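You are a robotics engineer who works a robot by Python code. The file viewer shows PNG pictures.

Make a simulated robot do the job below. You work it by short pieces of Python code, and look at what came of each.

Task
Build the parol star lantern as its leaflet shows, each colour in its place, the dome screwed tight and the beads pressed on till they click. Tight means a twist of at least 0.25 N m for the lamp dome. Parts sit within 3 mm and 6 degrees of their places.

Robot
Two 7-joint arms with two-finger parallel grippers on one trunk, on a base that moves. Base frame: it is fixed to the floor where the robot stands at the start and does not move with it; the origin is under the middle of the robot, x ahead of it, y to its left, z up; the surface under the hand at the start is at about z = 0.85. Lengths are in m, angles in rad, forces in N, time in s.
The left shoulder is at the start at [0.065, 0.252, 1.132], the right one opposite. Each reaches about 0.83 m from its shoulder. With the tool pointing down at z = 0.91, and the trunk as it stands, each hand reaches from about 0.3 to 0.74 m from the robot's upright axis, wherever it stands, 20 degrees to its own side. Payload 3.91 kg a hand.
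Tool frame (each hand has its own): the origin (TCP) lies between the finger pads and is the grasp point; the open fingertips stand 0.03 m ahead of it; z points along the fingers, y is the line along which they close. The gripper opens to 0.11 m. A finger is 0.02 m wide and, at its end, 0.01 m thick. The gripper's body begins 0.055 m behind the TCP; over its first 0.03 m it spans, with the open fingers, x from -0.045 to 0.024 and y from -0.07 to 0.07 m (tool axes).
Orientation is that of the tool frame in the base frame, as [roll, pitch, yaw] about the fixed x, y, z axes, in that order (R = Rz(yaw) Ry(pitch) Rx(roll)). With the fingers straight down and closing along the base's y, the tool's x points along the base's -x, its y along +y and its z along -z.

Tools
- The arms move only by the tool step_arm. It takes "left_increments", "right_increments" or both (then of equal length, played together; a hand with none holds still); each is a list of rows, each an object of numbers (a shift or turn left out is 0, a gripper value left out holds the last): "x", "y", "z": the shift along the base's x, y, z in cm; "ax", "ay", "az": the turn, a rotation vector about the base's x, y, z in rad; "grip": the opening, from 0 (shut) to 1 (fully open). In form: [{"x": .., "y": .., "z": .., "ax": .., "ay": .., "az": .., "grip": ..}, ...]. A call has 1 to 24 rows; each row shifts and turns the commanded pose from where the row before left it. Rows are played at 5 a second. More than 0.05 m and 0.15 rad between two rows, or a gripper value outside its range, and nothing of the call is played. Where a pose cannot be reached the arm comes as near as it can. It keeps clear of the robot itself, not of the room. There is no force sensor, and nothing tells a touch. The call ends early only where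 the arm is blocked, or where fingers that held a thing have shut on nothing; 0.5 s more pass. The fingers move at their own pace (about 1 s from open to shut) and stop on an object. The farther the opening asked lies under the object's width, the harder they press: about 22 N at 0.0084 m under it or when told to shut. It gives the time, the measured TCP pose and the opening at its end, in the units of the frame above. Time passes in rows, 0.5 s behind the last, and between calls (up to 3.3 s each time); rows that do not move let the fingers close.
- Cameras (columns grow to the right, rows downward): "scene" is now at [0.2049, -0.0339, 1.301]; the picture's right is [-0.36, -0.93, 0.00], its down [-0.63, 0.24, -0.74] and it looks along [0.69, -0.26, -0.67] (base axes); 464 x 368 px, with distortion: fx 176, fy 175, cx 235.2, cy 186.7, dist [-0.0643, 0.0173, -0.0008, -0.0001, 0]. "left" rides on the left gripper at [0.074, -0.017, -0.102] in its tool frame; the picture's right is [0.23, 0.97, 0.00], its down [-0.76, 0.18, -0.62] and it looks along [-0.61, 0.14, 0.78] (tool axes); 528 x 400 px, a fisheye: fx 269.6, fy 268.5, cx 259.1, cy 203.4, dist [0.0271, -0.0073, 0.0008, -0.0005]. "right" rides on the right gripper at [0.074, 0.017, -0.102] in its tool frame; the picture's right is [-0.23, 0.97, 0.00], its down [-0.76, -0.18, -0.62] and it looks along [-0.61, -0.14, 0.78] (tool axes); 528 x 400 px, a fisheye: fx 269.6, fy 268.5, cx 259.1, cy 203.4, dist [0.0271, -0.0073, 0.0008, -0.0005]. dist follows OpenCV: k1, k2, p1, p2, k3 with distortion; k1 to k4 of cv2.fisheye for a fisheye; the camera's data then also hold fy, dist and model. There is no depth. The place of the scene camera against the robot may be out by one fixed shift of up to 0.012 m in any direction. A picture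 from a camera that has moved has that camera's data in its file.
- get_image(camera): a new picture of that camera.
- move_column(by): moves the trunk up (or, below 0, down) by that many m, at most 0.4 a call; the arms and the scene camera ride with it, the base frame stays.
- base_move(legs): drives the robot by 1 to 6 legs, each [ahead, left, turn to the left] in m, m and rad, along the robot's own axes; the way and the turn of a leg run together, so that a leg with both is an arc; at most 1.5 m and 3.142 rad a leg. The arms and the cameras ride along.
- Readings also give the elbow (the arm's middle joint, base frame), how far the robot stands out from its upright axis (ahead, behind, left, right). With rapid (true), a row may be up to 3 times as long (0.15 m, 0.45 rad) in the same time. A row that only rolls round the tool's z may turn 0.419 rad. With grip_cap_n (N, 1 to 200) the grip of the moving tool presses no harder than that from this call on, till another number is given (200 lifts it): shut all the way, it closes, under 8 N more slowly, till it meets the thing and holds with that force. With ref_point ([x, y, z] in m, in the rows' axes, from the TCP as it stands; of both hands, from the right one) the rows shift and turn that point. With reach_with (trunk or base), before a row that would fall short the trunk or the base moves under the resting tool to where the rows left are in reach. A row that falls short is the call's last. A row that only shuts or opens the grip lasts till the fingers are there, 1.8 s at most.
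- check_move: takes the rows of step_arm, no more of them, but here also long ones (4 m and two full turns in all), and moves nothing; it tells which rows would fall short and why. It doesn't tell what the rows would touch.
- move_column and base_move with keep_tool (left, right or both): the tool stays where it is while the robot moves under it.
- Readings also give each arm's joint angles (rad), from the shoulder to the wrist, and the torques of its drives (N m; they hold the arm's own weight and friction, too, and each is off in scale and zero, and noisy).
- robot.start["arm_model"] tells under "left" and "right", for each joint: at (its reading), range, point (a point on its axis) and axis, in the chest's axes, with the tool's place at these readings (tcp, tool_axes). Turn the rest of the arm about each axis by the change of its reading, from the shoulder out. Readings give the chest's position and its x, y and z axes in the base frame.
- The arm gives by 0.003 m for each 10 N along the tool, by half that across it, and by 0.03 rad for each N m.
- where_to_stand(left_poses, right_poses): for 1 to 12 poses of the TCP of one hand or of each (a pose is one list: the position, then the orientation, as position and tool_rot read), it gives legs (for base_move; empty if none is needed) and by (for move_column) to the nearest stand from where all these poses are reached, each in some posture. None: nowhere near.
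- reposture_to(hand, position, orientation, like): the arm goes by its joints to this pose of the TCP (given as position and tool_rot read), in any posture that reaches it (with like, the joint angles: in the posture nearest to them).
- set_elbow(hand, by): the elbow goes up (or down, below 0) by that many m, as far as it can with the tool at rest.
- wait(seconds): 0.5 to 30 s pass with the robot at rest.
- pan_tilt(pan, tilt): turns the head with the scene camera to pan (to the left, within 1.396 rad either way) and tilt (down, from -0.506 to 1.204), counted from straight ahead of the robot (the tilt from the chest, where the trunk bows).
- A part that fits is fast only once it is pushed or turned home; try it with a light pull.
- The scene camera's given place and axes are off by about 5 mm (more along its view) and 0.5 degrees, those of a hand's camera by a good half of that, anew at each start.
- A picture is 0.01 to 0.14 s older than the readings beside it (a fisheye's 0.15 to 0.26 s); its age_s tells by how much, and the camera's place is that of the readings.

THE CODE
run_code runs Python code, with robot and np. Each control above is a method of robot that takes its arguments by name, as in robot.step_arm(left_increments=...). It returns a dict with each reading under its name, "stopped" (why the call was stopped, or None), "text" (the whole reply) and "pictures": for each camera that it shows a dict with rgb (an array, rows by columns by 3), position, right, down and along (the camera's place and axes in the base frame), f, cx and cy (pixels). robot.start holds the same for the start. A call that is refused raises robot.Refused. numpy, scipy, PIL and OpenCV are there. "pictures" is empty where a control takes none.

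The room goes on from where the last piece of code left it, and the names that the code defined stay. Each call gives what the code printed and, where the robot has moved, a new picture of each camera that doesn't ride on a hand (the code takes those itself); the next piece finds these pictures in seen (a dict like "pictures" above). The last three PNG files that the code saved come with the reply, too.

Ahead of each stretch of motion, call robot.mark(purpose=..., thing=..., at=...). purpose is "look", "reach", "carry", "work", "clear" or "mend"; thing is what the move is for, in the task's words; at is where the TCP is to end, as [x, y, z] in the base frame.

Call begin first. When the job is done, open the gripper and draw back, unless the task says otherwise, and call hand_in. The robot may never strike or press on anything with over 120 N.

Request:
begin()

```text
The code runs in /workdir/runs/start0.
time_s: 0.0
left_position: [0.4326, -0.0043, 1.1224]
left_tool_rot: [-3.141, 0.001, -3.141]
left_finger_gap: 0.1101
left_joint angles: [2.302, 0.195, -1.33, 1.634, -1.292, 1.836, -1.632]
left_joint torques: [17.43, 0.7, 7.76, -0.46, 0.07, -0.23, -0.11]
left_elbow: [0.3839, 0.287, 1.2236]
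right_position: [0.3528, -0.4021, 1.0965]
right_tool_rot: [3.141, 0.0, -3.14]
right_finger_gap: 0.1099
right_joint angles: [0.524, 1.953, 0.251, 2.142, 2.051, -1.602, 0.618]
right_joint torques: [6.16, 11.28, 3.42, -3.34, 0.07, -0.07, 0.03]
right_elbow: [0.086, -0.5552, 1.2616]
trunk travel left (down, up): [-0.395, 0.119]
robot x, y, heading: [-0.0012, -0.0005, -0.003]
stands out: [0.482, 0.293, 0.351, 0.637]
chest position: [0.0477, -0.0003, 1.1408]
chest axes: [[0.8892, 0.0, -0.4575], [0.0, 1.0, 0.0], [0.4575, 0.0, 0.8892]]
head pan, tilt: [-0.365, 0.737]
at 0 s; pictures: scene
```

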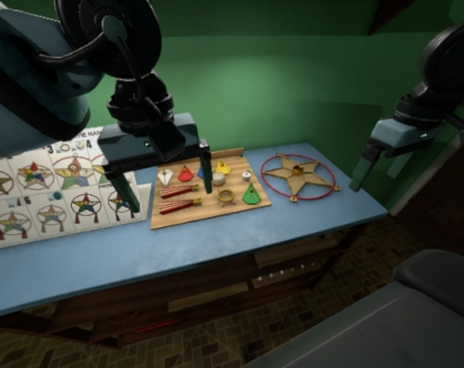

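```python
from PIL import Image
import cv2, json
print(robot.start.keys())
print(robot.start['arm_model'])
def save(img,name,s=2):
    im=Image.fromarray(img)
    im=im.resize((int(im.width*s),int(im.height*s)),Image.LANCZOS); im.save(name)
P={}
for c in ['scene','left','right']:
    r=robot.get_image(camera=c)
    p=r['pictures'][c]; P[c]=p
    print(c,{k:v for k,v in p.items() if k!='rgb'})
    save(p['rgb'],c+'.png',2.5)
print(r.keys())
```

```text
dict_keys(['stopped', 'text', 'time_s', 'left_position', 'left_tool_rot', 'left_finger_gap', 'left_joint angles', 'left_joint torques', 'left_elbow', 'right_position', 'right_tool_rot', 'right_finger_gap', 'right_joint angles', 'right_joint torques', 'right_elbow', 'trunk travel left (down, up)', 'robot x, y, heading', 'stands out', 'chest position', 'chest axes', 'head pan, tilt', 'pictures', 'arm_model'])
{'left': {'at': [2.30174, 0.19618, -1.32959, 1.63433, -1.29172, 1.83644, -1.63258], 'range': [[-1.15192, 2.96706], [-0.40143, 2.56563], [-2.56563, 2.56563], [0.03491, 2.51327], [-2.86234, 2.86234], [-2.00713, 2.00713], [-3.00197, 3.00197]], 'point': [[0.02, 0.182, 0.0], [0.02, 0.252, 0.0], [0.0929, 0.2715, 0.0654], [0.2625, 0.2883, 0.227], [0.2779, 0.1976, 0.273], [0.2644, -0.0035, 0.3277], [0.2895, -0.0035, 0.2788]], 'axis': [[0.0, -1.0, 0.0], [-0.6676, 0.0, 0.7445], [-0.7302, -0.1948, -0.6548], [0.6829, -0.2343, -0.6919], [0.0649, 0.9629, -0.262], [0.8876, 0.0643, 0.4561], [-0.4571, 0.0001, 0.8894]], 'slides': [False, False, False, False, False, False, False], 'tcp': [0.3512, -0.0035, 0.1587], 'tool_axes': [[-0.8894, -0.0026, -0.4571], [-0.0023, 1.0, -0.0013], [0.4571, -0.0001, -0.8894]]}, 'right': {'at': [0.5229, 1.95233, 0.2508, 2.14222, 2.05094, -1.60151, 0.6182], 'range': [[-1.15192, 2.96706], [-0.40143, 2.56563],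 [-2.56563, 2.56563], [0.03491, 2.51327], [-2.86234, 2.86234], [-2.00713, 2.00713], [-3.00197, 3.00197]], 'point': [[0.02, -0.182, 0.0], [0.02, -0.252, 0.0], [0.0014, -0.3447, 0.0322], [-0.0202, -0.5581, 0.1279], [0.0567, -0.523, 0.1864], [0.2049, -0.4019, 0.2701], [0.2301, -0.402, 0.2212]], 'axis': [[0.0, -1.0, 0.0], [-0.8664, 0.0, -0.4994], [-0.186, -0.9281, 0.3226], [-0.664, 0.3607, 0.655], [0.7097, 0.5797, 0.4003], [0.5154, -0.8147, 0.2659], [0.4582, -0.0002, -0.8889]], 'slides': [False, False, False, False, False, False, False], 'tcp': [0.292, -0.402, 0.1012], 'tool_axes': [[-0.8889, -0.0005, -0.4582], [-0.0004, 1.0, -0.0005], [0.4582, -0.0002, -0.8889]]}}
scene {'position': array([ 0.2049, -0.0339,  1.301 ]), 'right': array([-0.3563, -0.9344,  0.    ]), 'down': array([-0.6271,  0.2391, -0.7413]), 'along': array([ 0.6927, -0.2641, -0.6711]), 'f': 176.0, 'cx': 235.2, 'cy': 186.7, 'fy': 175.0, 'dist': array([-0.0643,  0.0173, -0.0008, -0.0001,  0.    ]), 'model': 'radial', 'age_s': 0.098}
left {'position': array([ 0.3583, -0.0201,  1.2237]), 'right': array([-2.288e-01,  9.735e-01,  1.000e-04]), 'down': array([0.7622, 0.1791, 0.6222]), 'along': array([ 0.6056,  0.1425, -0.7829]), 'f': 269.6, 'cx': 259.1, 'cy': 203.4, 'fy': 268.5, 'dist': array([ 0.0271, -0.0073,  0.0008, -0.0005]), 'model': 'fisheye', 'age_s': 0.184}
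right {'position': array([ 0.2794, -0.385 ,  1.1991]), 'right': array([0.2279, 0.9737, 0.0011]), 'down': array([ 0.761 , -0.1787,  0.6236]), 'along': array([ 0.6074, -0.1413, -0.7817]), 'f': 269.6, 'cx': 259.1, 'cy': 203.4, 'fy': 268.5, 'dist': array([ 0.0271, -0.0073,  0.0008, -0.0005]), 'model': 'fisheye', 'age_s': 0.25}
dict_keys(['stopped', 'text', 'taken', 'pictures'])
at 0 s; pictures: scene.png, left.png, right.png
```

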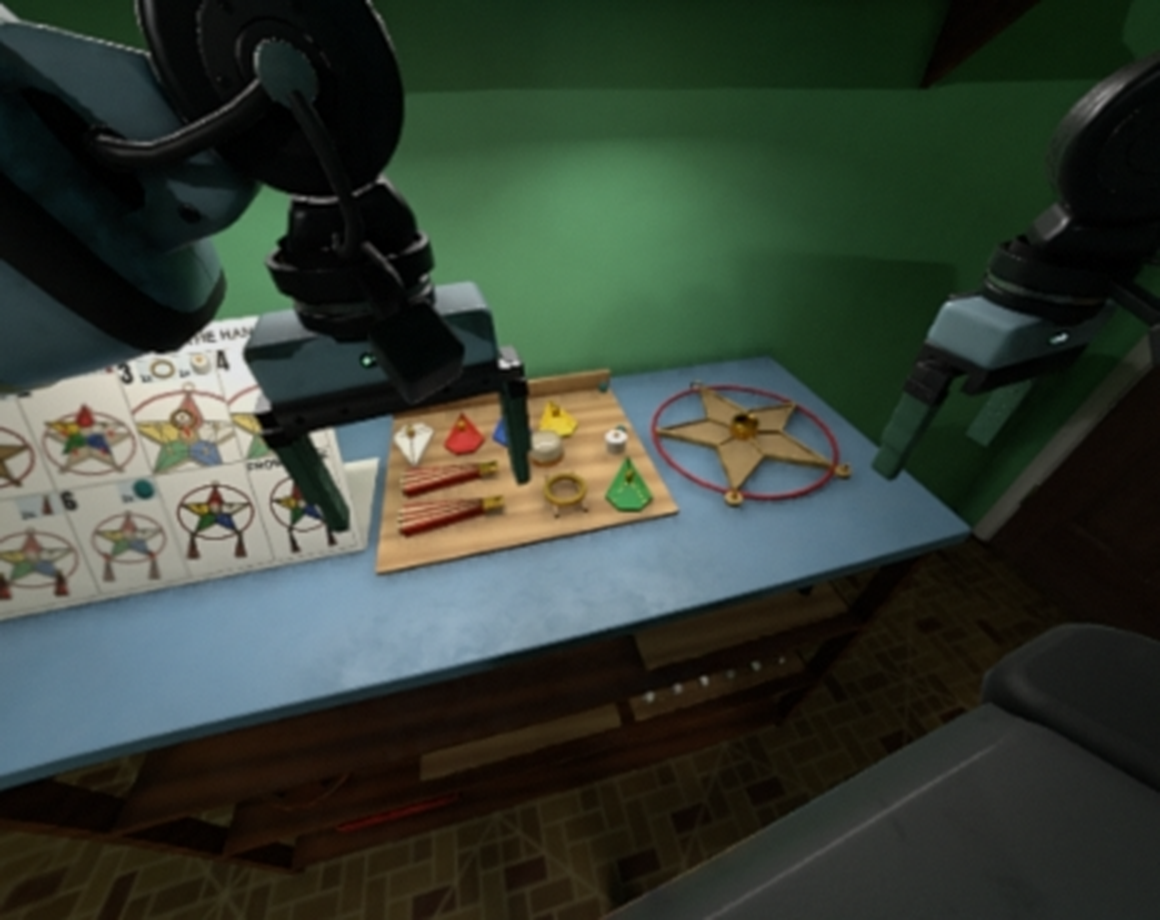

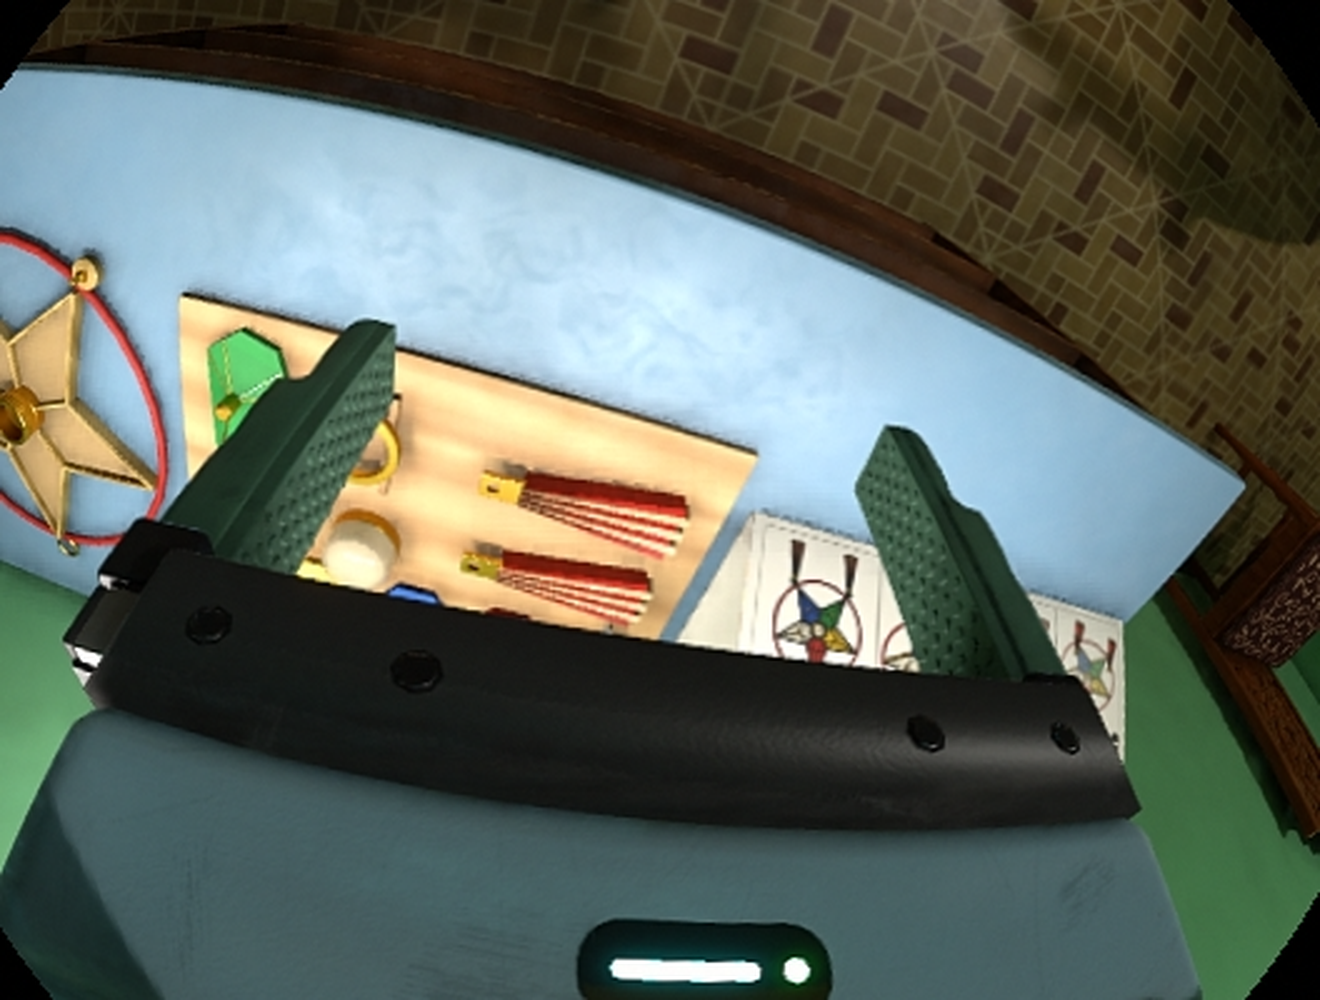

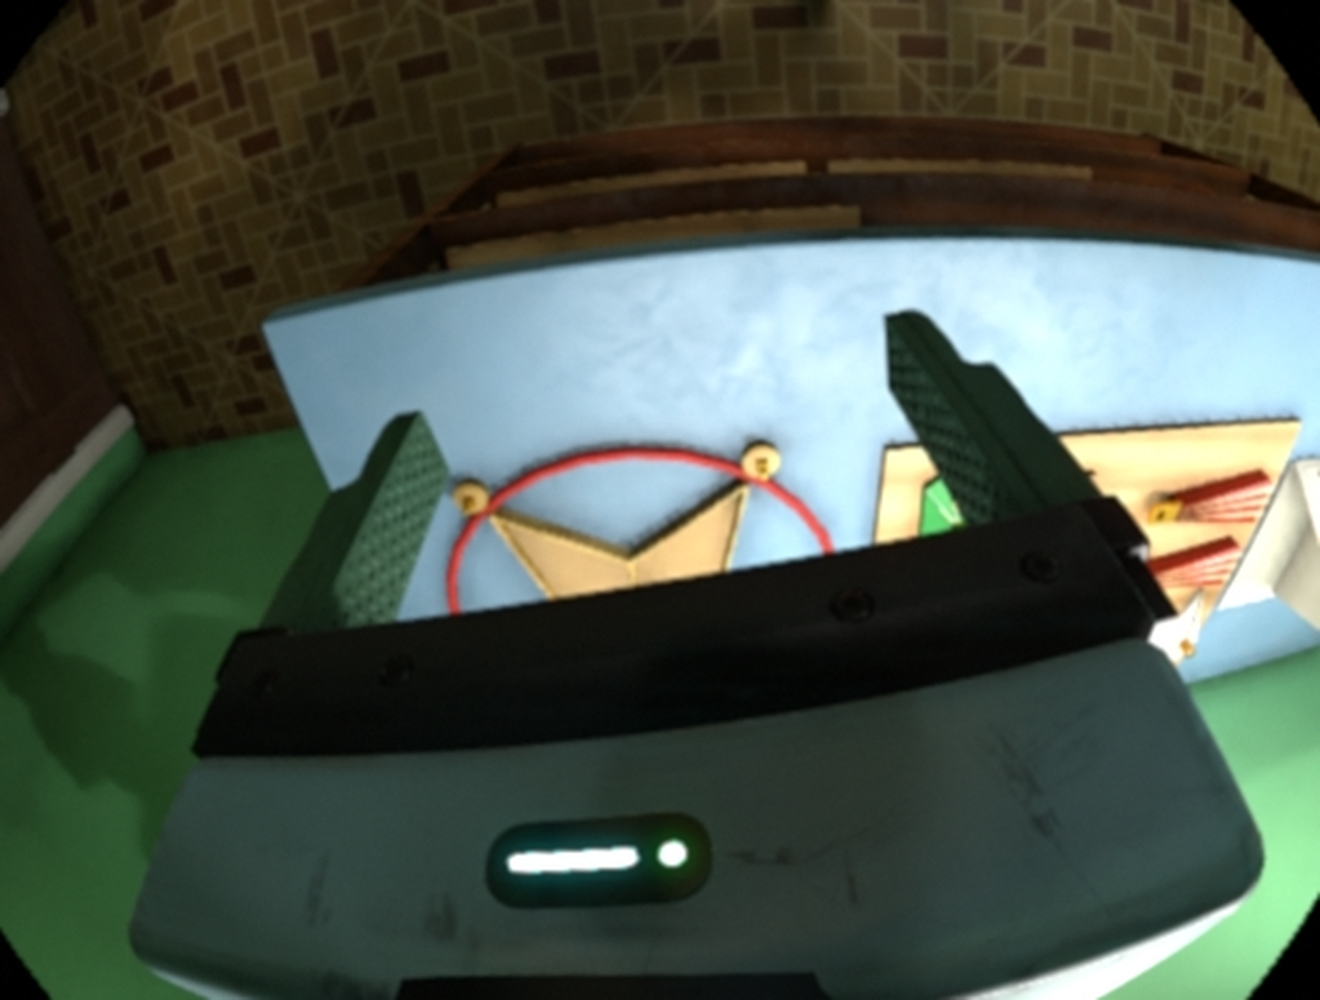

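```python
from scipy.spatial.transform import Rotation as Rot
def K(p): return np.array([[p['f'],0,p['cx']],[0,p['fy'],p['cy']],[0,0,1.]])
def Rc(p):
    M=np.array([p['right'],p['down'],p['along']]).T
    U,_,V=np.linalg.svd(M); return U@V
def proj(p,X):
    X=np.atleast_2d(np.array(X,float)); c=(X-p['position'])@Rc(p)
    d=p['dist']
    if p['model']=='fisheye':
        r=np.hypot(c[:,0],c[:,1])+1e-12; th=np.arctan2(r,c[:,2])
        td=th*(1+d[0]*th**2+d[1]*th**4+d[2]*th**6+d[3]*th**8)
        x=c[:,0]/r*td; y=c[:,1]/r*td
    else:
        a=c[:,0]/c[:,2]; b=c[:,1]/c[:,2]; r2=a*a+b*b
        k=1+d[0]*r2+d[1]*r2**2+d[4]*r2**3
        x=a*k+2*d[2]*a*b+d[3]*(r2+2*a*a); y=b*k+d[2]*(r2+2*b*b)+2*d[3]*a*b
    return np.stack([x*p['f']+p['cx'],y*p['fy']+p['cy']],1)
def ray(p,uv):
    uv=np.array(uv,float).reshape(-1,1,2)
    if p['model']=='fisheye':
        x=(uv[:,0,0]-p['cx'])/p['f']; y=(uv[:,0,1]-p['cy'])/p['fy']; td=np.hypot(x,y)+1e-12; th=td.copy(); d=p['dist']
        for _ in range(20): th=td/(1+d[0]*th**2+d[1]*th**4+d[2]*th**6+d[3]*th**8)
        v=np.stack([np.sin(th)*x/td,np.sin(th)*y/td,np.cos(th)],1)
    else:
        n=cv2.undistortPointsIter(uv,K(p),np.array(p['dist']),None,None,(3,100,1e-9)).reshape(-1,2)
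        v=np.c_[n,np.ones(len(n))]; v/=np.linalg.norm(v,axis=1)[:,None]
    return v@Rc(p).T
def onz(p,uv,z):
    v=ray(p,uv); t=(z-p['position'][2])/v[:,2]; return p['position']+v*t[:,None]
def tri(obs):
    A=np.zeros((3,3));b=np.zeros(3)
    for p,uv in obs:
        v=ray(p,uv)[0]; M=np.eye(3)-np.outer(v,v); A+=M;b+=M@p['position']
    X=np.linalg.solve(A,b)
    return X,[np.round(proj(p,X)[0]-uv,1) for p,uv in obs]
def ortho(p,x0,x1,y0,y1,z,res=0.0005,grid=0.02,name=None):
    # picture: up = +x, left = +y
    xs=np.arange(x1,x0,-res); ys=np.arange(y1,y0,-res)
    Y,X=np.meshgrid(ys,xs)
    uv=proj(p,np.stack([X.ravel(),Y.ravel(),np.full(X.size,z)],1)).astype(np.float32)
    im=cv2.remap(p['rgb'],uv[:,0].reshape(X.shape),uv[:,1].reshape(X.shape),cv2.INTER_CUBIC)
    im=np.ascontiguousarray(im)
    if grid:
        for x in np.arange(np.ceil(x0/grid)*grid,x1,grid):
            r=int(round((x1-x)/res)); cv2.putText(im,'%.3f'%x,(0,r+4),0,0.4,(255,0,255),1)
            for y in np.arange(np.ceil(y0/grid)*grid,y1,grid):
                c=int(round((y1-y)/res)); cv2.drawMarker(im,(c,r),(255,0,255),cv2.MARKER_CROSS,5,1)
        for i,y in enumerate(np.arange(np.ceil(y0/grid)*grid,y1,grid)):
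            c=int(round((y1-y)/res)); cv2.putText(im,'%.3f'%y,(c-20,10+12*(i%2)),0,0.4,(255,0,255),1)
    if name: Image.fromarray(im).save(name)
    return im
def crop(p,u0,u1,v0,v1,s,name=None,tick=10):
    im=cv2.resize(p['rgb'][v0:v1,u0:u1],None,fx=s,fy=s,interpolation=cv2.INTER_CUBIC)
    if tick:
        for u in range((u0//tick+1)*tick,u1,tick):
            c=int((u-u0+0.5)*s); cv2.line(im,(c,0),(c,6),(255,0,255),1); cv2.putText(im,str(u),(c-12,18),0,0.4,(255,0,255),1)
        for v in range((v0//tick+1)*tick,v1,tick):
            c=int((v-v0+0.5)*s); cv2.line(im,(0,c),(6,c),(255,0,255),1); cv2.putText(im,str(v),(8,c+4),0,0.4,(255,0,255),1)
    if name: Image.fromarray(im).save(name)
    return im
np.set_printoptions(precision=4,suppress=True,linewidth=160)
P0=P
f=lambda u,v:((u+.5)/2.5-.5,(v+.5)/2.5-.5)
print('tray corner R',tri([(P['scene'],f(678,513)),(P['left'],f(181,295)),(P['right'],f(886,448))]))
print('tray corner L',tri([(P['scene'],f(376,572)),(P['left'],f(757,456)),(P['right'],f(1300,420))]))
print('peg',tri([(P['scene'],f(734,497)),(P['left'],f(86,274)),(P['right'],f(761,461))]))
print('leaflet corner',tri([(P['scene'],f(367,549)),(P['left'],f(753,513))]))
print('leaflet other',onz(P['left'],f(1123,620),0.85))
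print('final star',tri([(P['scene'],f(300,503)),(P['left'],f(818,630))]))
ortho(P['scene'],0.3,0.85,-0.65,0.1,0.855,0.0007,0.05,'o.png')
crop(P['scene'],0,170,110,260,7,'c.png',0)
```

```text
tray corner R (array([ 0.5352, -0.2897,  0.8557]), [array([ 0.1, -0.1]), array([ 0.7, -1.5]), array([-0. ,  1.6])])
tray corner L (array([0.5829, 0.104 , 0.8515]), [array([-1.2,  0.2]), array([-1.8, -1.5]), array([0.1, 0.8])])
peg (array([ 0.5242, -0.3707,  0.8631]), [array([0. , 0.8]), array([-0.1, -0.8]), array([0.2, 2.6])])
leaflet corner (array([0.6351, 0.1185, 0.8435]), [array([-1.7, -0.4]), array([-2.3, -2. ])])
leaflet other [[0.6774 0.5464 0.85  ]]
final star (array([0.6627, 0.1681, 0.9239]), [array([-1.1, -0.8]), array([-1.1, -2. ])])
at 0 s; pictures: o.png, c.png
```

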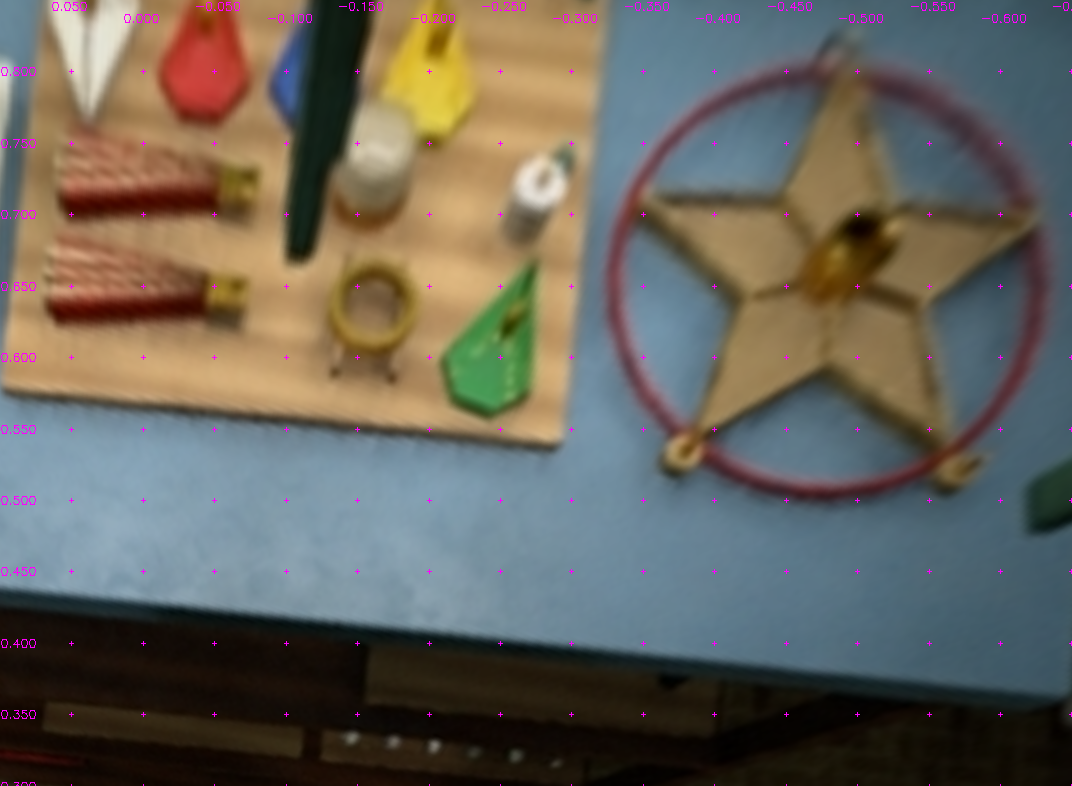

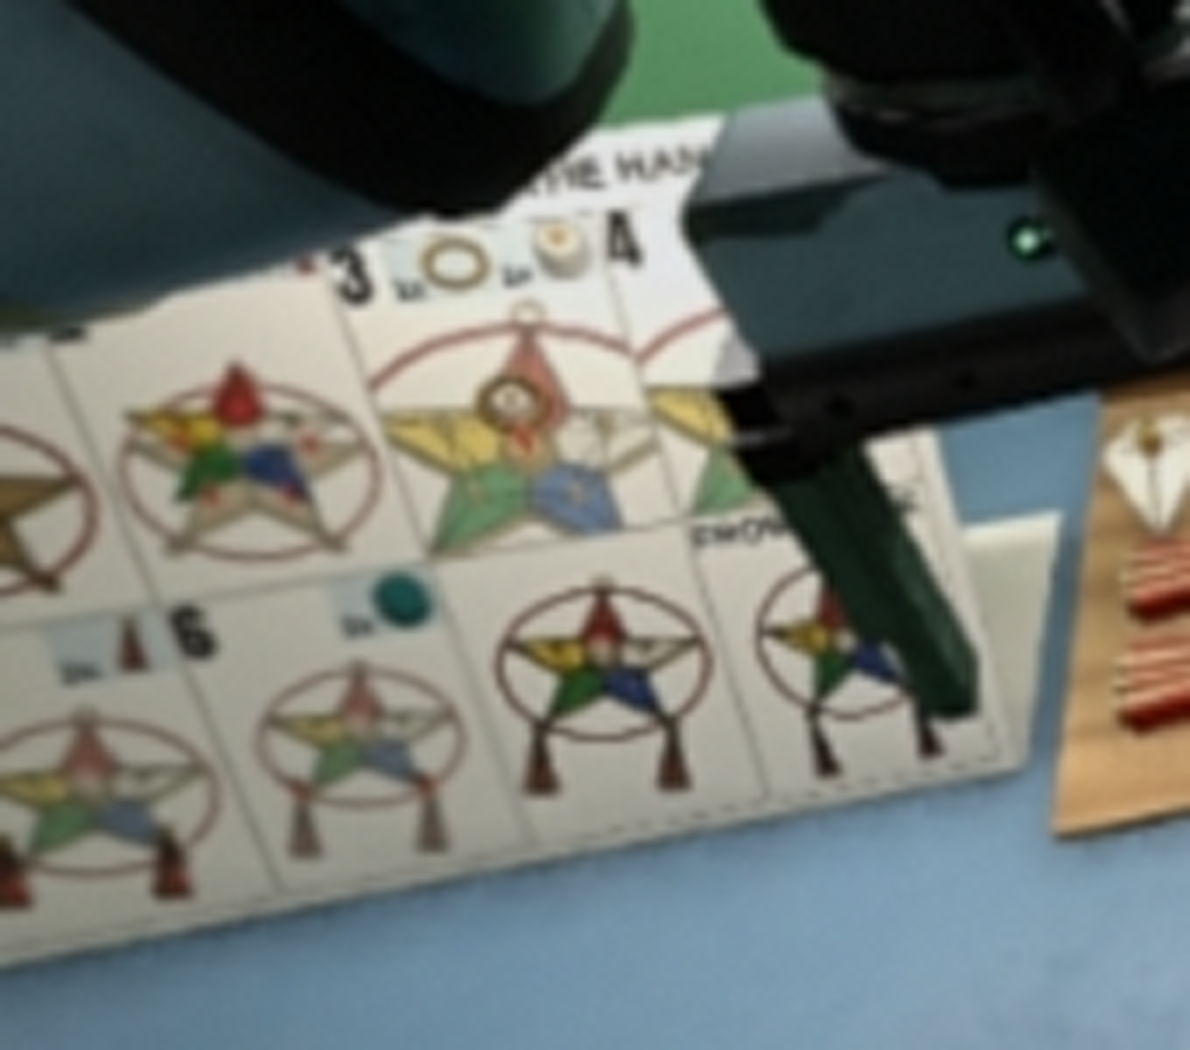

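```python
from scipy.spatial.transform import Slerp
last=robot.start
def pose(h,r=None):
    r=r or last
    return np.array(r[h+'_position']),Rot.from_euler('xyz',r[h+'_tool_rot'])
CMD={h:pose(h) for h in ['left','right']}
R0=Rot.from_matrix(np.diag([-1.,1,-1]))
def down(yaw=0,pitch=0): # degrees; pitch>0 leans the fingers forward
    return Rot.from_euler('z',yaw,degrees=True)*Rot.from_euler('y',-pitch,degrees=True)*R0
def mkrows(p0,r0,wps,v=0.04,w=0.13,grip=None,blend=True,gripat=0):
    # wps: list of (pos,rot); rounded corners, eased ends
    ps=[np.array(p0,float)]+[np.array(a[0],float) for a in wps]
    rs=[r0]
    for a in wps: rs.append(a[1] if a[1] is not None else rs[-1])
    T=[0]
    for i in range(len(wps)):
        vv=wps[i][2] if len(wps[i])>2 else v
        T.append(T[-1]+max(np.linalg.norm(ps[i+1]-ps[i])/vv,(rs[i+1]*rs[i].inv()).magnitude()/w,1e-3))
    T=np.array(T); sl=Slerp(T,Rot.concatenate(rs)); ps=np.array(ps)
    if T[-1]<=1.0: ts=np.array([0,T[-1]])
    else:
        n=int(np.ceil(T[-1]))+1
        wt=np.ones(n); wt[0]=wt[-1]=0.5
        ts=np.r_[0,np.cumsum(wt)]/wt.sum()*T[-1]
    ts=np.clip(ts,0,T[-1])
    pp=np.stack([np.interp(ts,T,ps[:,k]) for k in range(3)],1); rr=sl(ts)
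    rows=[]
    for i in range(len(ts)-1):
        d=(pp[i+1]-pp[i])*100; a=(rr[i+1]*rr[i].inv()).as_rotvec()
        rows.append(dict(x=float(d[0]),y=float(d[1]),z=float(d[2]),ax=float(a[0]),ay=float(a[1]),az=float(a[2])))
    if grip is not None: rows[min(gripat,len(rows)-1)]['grip']=float(np.clip(grip/0.11,0,1))
    return rows,ps[-1],rs[-1]
def report(h,r):
    p,R=pose(h,r)
    print(h,'t',r['time_s'],'pos',p,'err mm',np.round((p-CMD[h][0])*1000,1),'rot err deg',np.round(np.degrees((R*CMD[h][1].inv()).as_rotvec()),2),'gap',r[h+'_finger_gap'],'stopped',r['stopped'])
    print('   q',r[h+'_joint angles'],'tau',r[h+'_joint torques'])
def go(h,wps,v=0.04,w=0.13,grip=None,gripat=0,quiet=False,**kw):
    global last
    rows,p,R=mkrows(*CMD[h],wps,v,w,grip,gripat=gripat)
    for i in range(0,len(rows),24):
        r=robot.step_arm(**{h+'_increments':rows[i:i+24]},**kw); last=r
        if r['stopped']:
            print(r['text']); CMD[h]=pose(h); return r
    CMD[h]=(p,R)
    if not quiet: report(h,r)
    return r
def chk(h,wps,v=0.04,w=0.13):
    rows,p,R=mkrows(*CMD[h],wps,v,w)
    while len(rows)>24:
        v*=1.3;w*=1.3; rows,p,R=mkrows(*CMD[h],[a[:2] for a in wps],v,w)
    print(len(rows),robot.check_move(**{h+'_increments':rows})['text'])
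def pic(c): return robot.get_image(camera=c)['pictures'][c]
wp=[((0.53,0.37,1.12),down(-8,45))]
chk('left',wp)
```

```text
11 every row is in reach
at 0 s; pictures: scene
```

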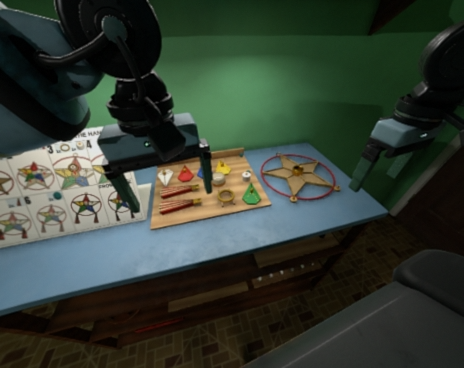

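```python
robot.mark(purpose='look',thing='leaflet',at=[0.53,0.37,1.12])
r=go('left',wp)
print(r['text'])
L1=pic('left'); save(L1['rgb'][::-1,::-1].copy(),'l.png',3)
S1=pic('scene'); crop(S1,140,350,135,240,6,'s.png')
```

```text
left t 2.6 pos [0.5296 0.3709 1.1189] err mm [-0.4  0.9 -1.1] rot err deg [ 0.28  0.1  -0.13] gap 0.1101 stopped None
   q [2.222, 1.342, -1.374, 2.07, -1.806, 1.229, -2.51] tau [10.85, -2.82, 8.35, 0.33, -0.4, -0.74, -0.03]
time_s: 2.6
left_position: [0.5296, 0.3709, 1.1189]
left_tool_rot: [3.135, 0.783, 2.995]
left_finger_gap: 0.1101
left_joint angles: [2.222, 1.342, -1.374, 2.07, -1.806, 1.229, -2.51]
left_joint torques: [10.85, -2.82, 8.35, 0.33, -0.4, -0.74, -0.03]
left_elbow: [0.1661, 0.5668, 1.1528]
right_position: [0.3528, -0.4019, 1.0966]
right_tool_rot: [3.141, 0.002, -3.14]
right_finger_gap: 0.1099
right_joint angles: [0.522, 1.951, 0.25, 2.143, 2.051, -1.6, 0.618]
right_joint torques: [6.09, 11.72, 3.88, -3.19, 0.1, -0.08, 0.05]
right_elbow: [0.086, -0.5552, 1.2616]
left joints allow a turn about the tool's z of: [0.524, -5.411]
trunk travel left (down, up): [-0.395, 0.119]
robot x, y, heading: [-0.0012, -0.0005, -0.003]
stands out: [0.566, 0.293, 0.639, 0.637]
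chest position: [0.0476, -0.0001, 1.1412]
chest axes: [[0.8895, -0.0001, -0.4569], [0.0001, 1.0, -0.0002], [0.4569, 0.0001, 0.8895]]
head pan, tilt: [-0.365, 0.737]
at 3 s; pictures: scene, l.png, s.png
```

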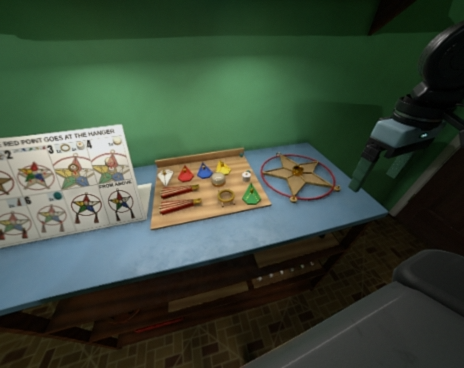

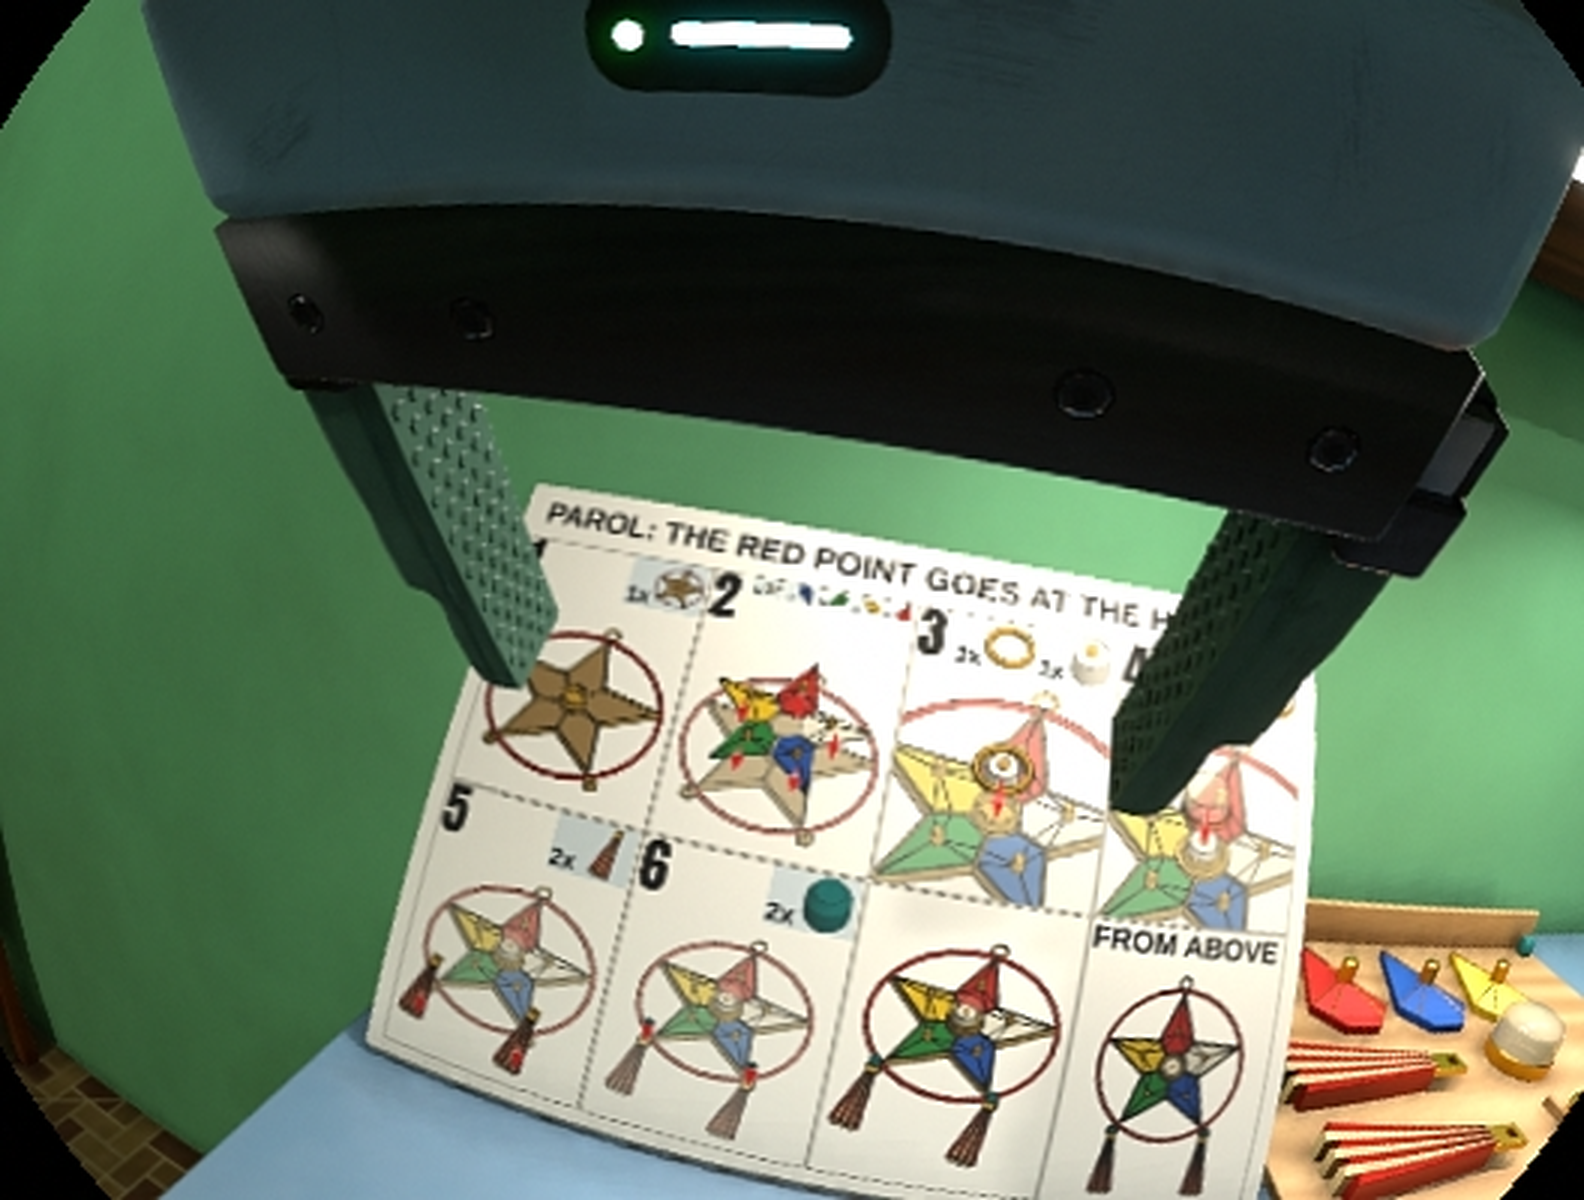

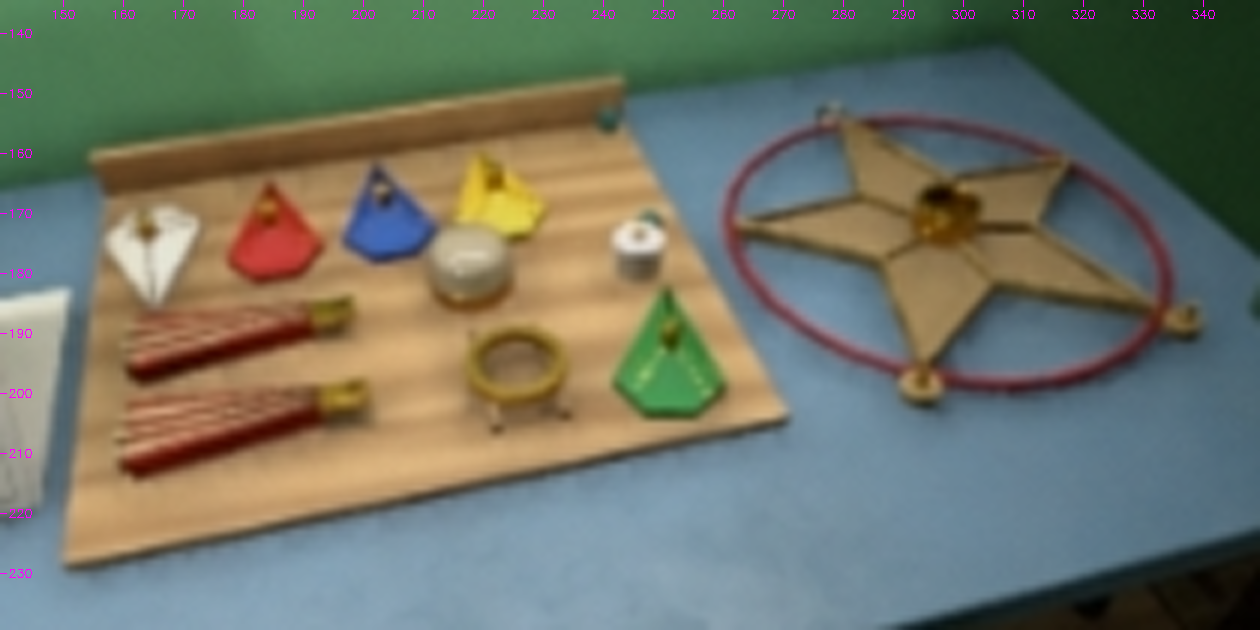

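```python
im=L1['rgb'][::-1,::-1].copy()
save(im[180:330,220:445],'a.png',6)
save(im[260:400,120:440],'b.png',5)
ortho(S1,0.48,1.0,-0.65,0.12,0.86,0.0006,0.05,'o.png')
g=lambda u,v:(527-((u+.5)/3-.5),399-((v+.5)/3-.5))
s=lambda u,v:(140+u/6-.5,135+v/6-.5)
print('red knob top',tri([(S1,s(266,203)),(L1,g(1352,961))]))
print('blue knob top',tri([(S1,s(382,186)),(L1,g(1432,961))]))
print('yel knob top',tri([(S1,s(496,172)),(L1,g(1504,961))]))
print('bead far',tri([(S1,s(608,119)),(L1,g(1526,946))]))
print('dome',tri([(S1,s(469,262)),(L1,g(1527,1038))]))
print('red tip',tri([(S1,s(270,180)),(L1,g(1305,950))]))
print('tassel1',tri([(S1,s(335,311)),(L1,g(1447,1061))]))
print('tassel2',tri([(S1,s(346,393)),(L1,g(1507,1133))]))
```

```text
red knob top (array([ 0.8132, -0.0441,  0.888 ]), [array([-0.3, -0.9]), array([-0.1, -1.7])])
blue knob top (array([ 0.8053, -0.1215,  0.8882]), [array([-0.3, -1. ]), array([-0.1, -1.9])])
yel knob top (array([ 0.7943, -0.1993,  0.8883]), [array([-0.3, -1.1]), array([-0.1, -2. ])])
bead far (array([ 0.8548, -0.3094,  0.8678]), [array([-0.1, -0.2]), array([-0. , -0.4])])
dome (array([ 0.7162, -0.1567,  0.8751]), [array([-0.1, -0.3]), array([-0. , -0.6])])
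red tip (array([ 0.8765, -0.0519,  0.8623]), [array([-0.2, -0.6]), array([-0. , -1.1])])
tassel1 (array([ 0.7105, -0.0678,  0.8696]), [array([-0.3, -1. ]), array([-0.1, -2. ])])
tassel2 (array([ 0.6359, -0.0597,  0.8704]), [array([-0.1, -0.7]), array([-0. , -1.4])])
at 3 s; pictures: a.png, b.png, o.png
```

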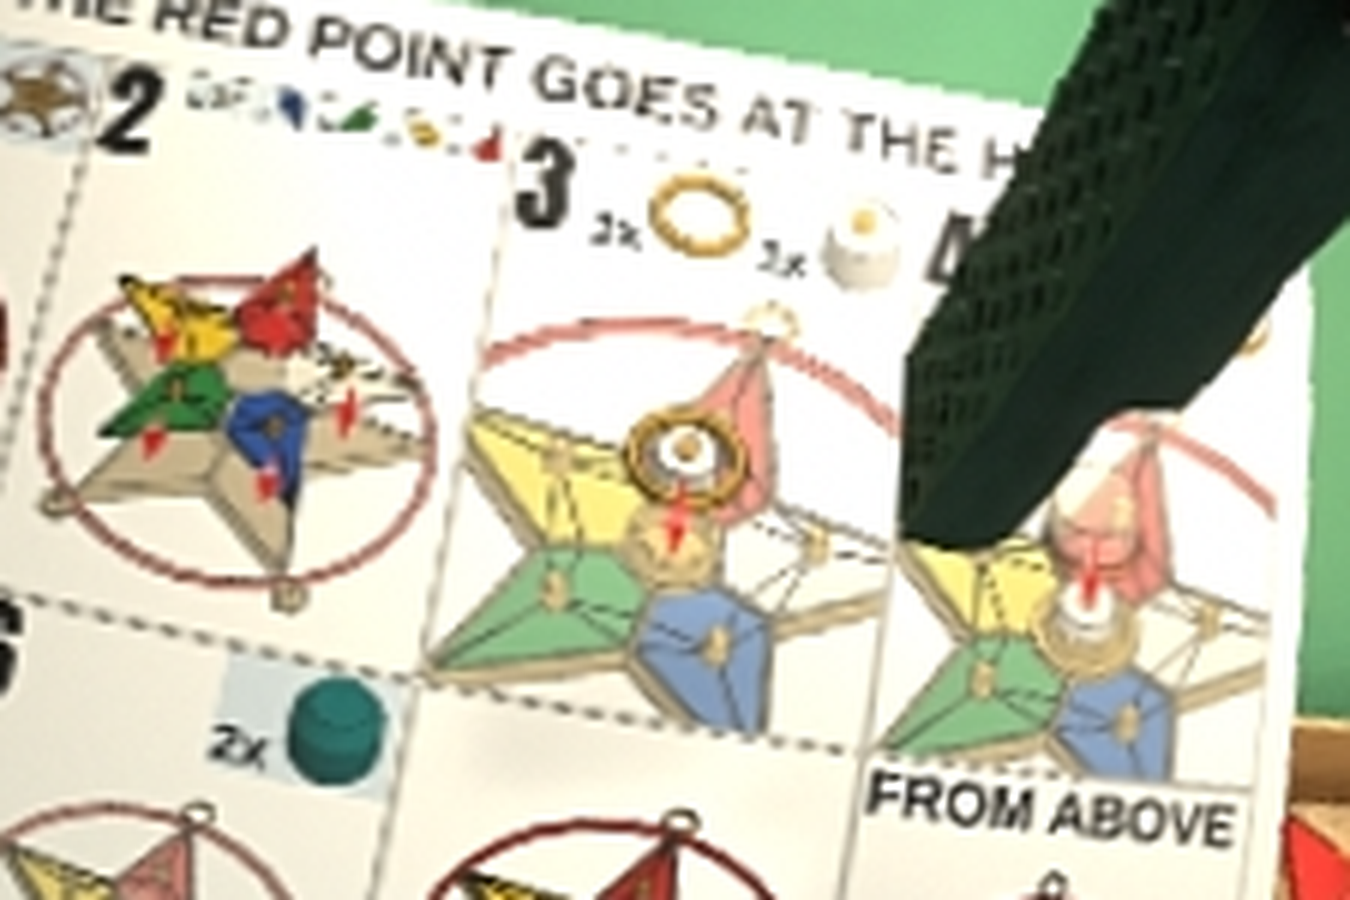

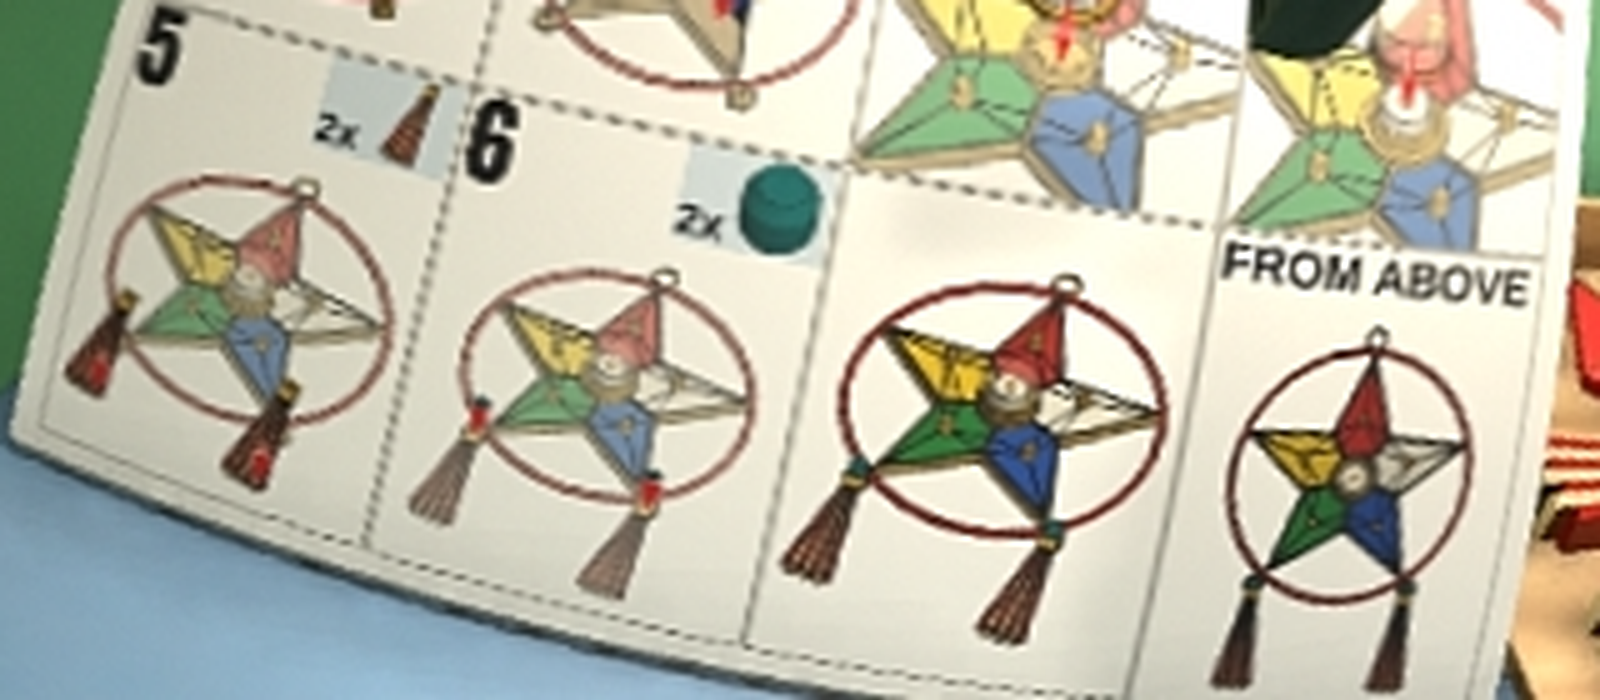

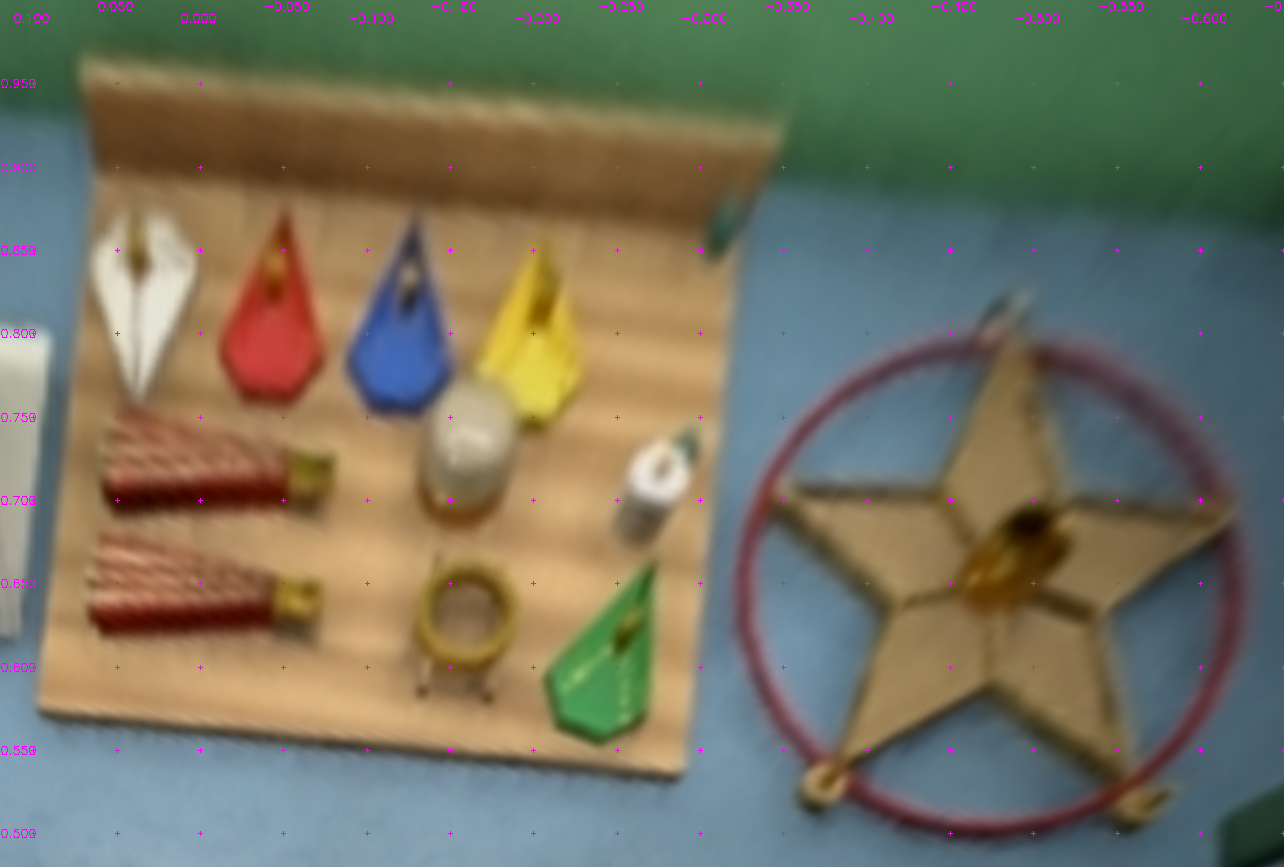

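```python
def P6(p,R): return [float(a) for a in list(p)+list(R.as_euler('xyz'))]
pts={'white':(0.828,0.036,0.90),'red':(0.813,-0.044,0.90),'yel':(0.794,-0.2,0.90),'bead':(0.853,-0.309,0.89),'fr_red':(0.715,-0.482,0.91),'fr_white':(0.665,-0.54,0.91),'pegR':(0.511,-0.555,0.9),'pegL':(0.53,-0.37,0.9),'tas':(0.63,-0.02,0.89)}
for keys in [list(pts),['white'],['bead'],['red','fr_red'],['yel','bead','fr_red','pegR']]:
    r=robot.where_to_stand(right_poses=[P6(pts[k],down()) for k in keys]); print('R',keys,r['text'])
    r=robot.where_to_stand(left_poses=[P6(pts[k],down()) for k in keys]); print('L',keys,r['text'])
```

```text
R ['white', 'red', 'yel', 'bead', 'fr_red', 'fr_white', 'pegR', 'pegL', 'tas'] legs: [[0.15, 0.0, 0.0], [0.0, 0.0, 0.524]]
by: -0.1
L ['white', 'red', 'yel', 'bead', 'fr_red', 'fr_white', 'pegR', 'pegL', 'tas'] legs: [[0.075, -0.225, 0.0], [0.0, 0.0, -1.047]]
by: 0.0
R ['white'] legs: [[0.15, 0.075, 0.0], [0.0, 0.0, 0.524]]
by: 0.0
L ['white'] legs: [[0.15, 0.0, 0.0], [0.0, 0.0, -0.524]]
by: -0.1
R ['bead'] legs: [[0.15, 0.0, 0.0], [0.0, 0.0, 0.524]]
by: -0.1
L ['bead'] legs: [[0.15, 0.0, 0.0], [0.0, 0.0, -1.571]]
by: 0.0
R ['red', 'fr_red'] legs: [[0.15, 0.0, 0.0], [0.0, 0.0, 0.524]]
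by: 0.0
L ['red', 'fr_red'] legs: [[0.075, -0.225, 0.0], [0.0, 0.0, -1.047]]
by: 0.0
R ['yel', 'bead', 'fr_red', 'pegR'] legs: [[0.15, 0.0, 0.0], [0.0, 0.0, 0.524]]
by: -0.1
L ['yel', 'bead', 'fr_red', 'pegR'] legs: [[0.15, 0.0, 0.0], [0.0, 0.0, -1.571]]
by: 0.0
at 3 s; pictures: scene
```

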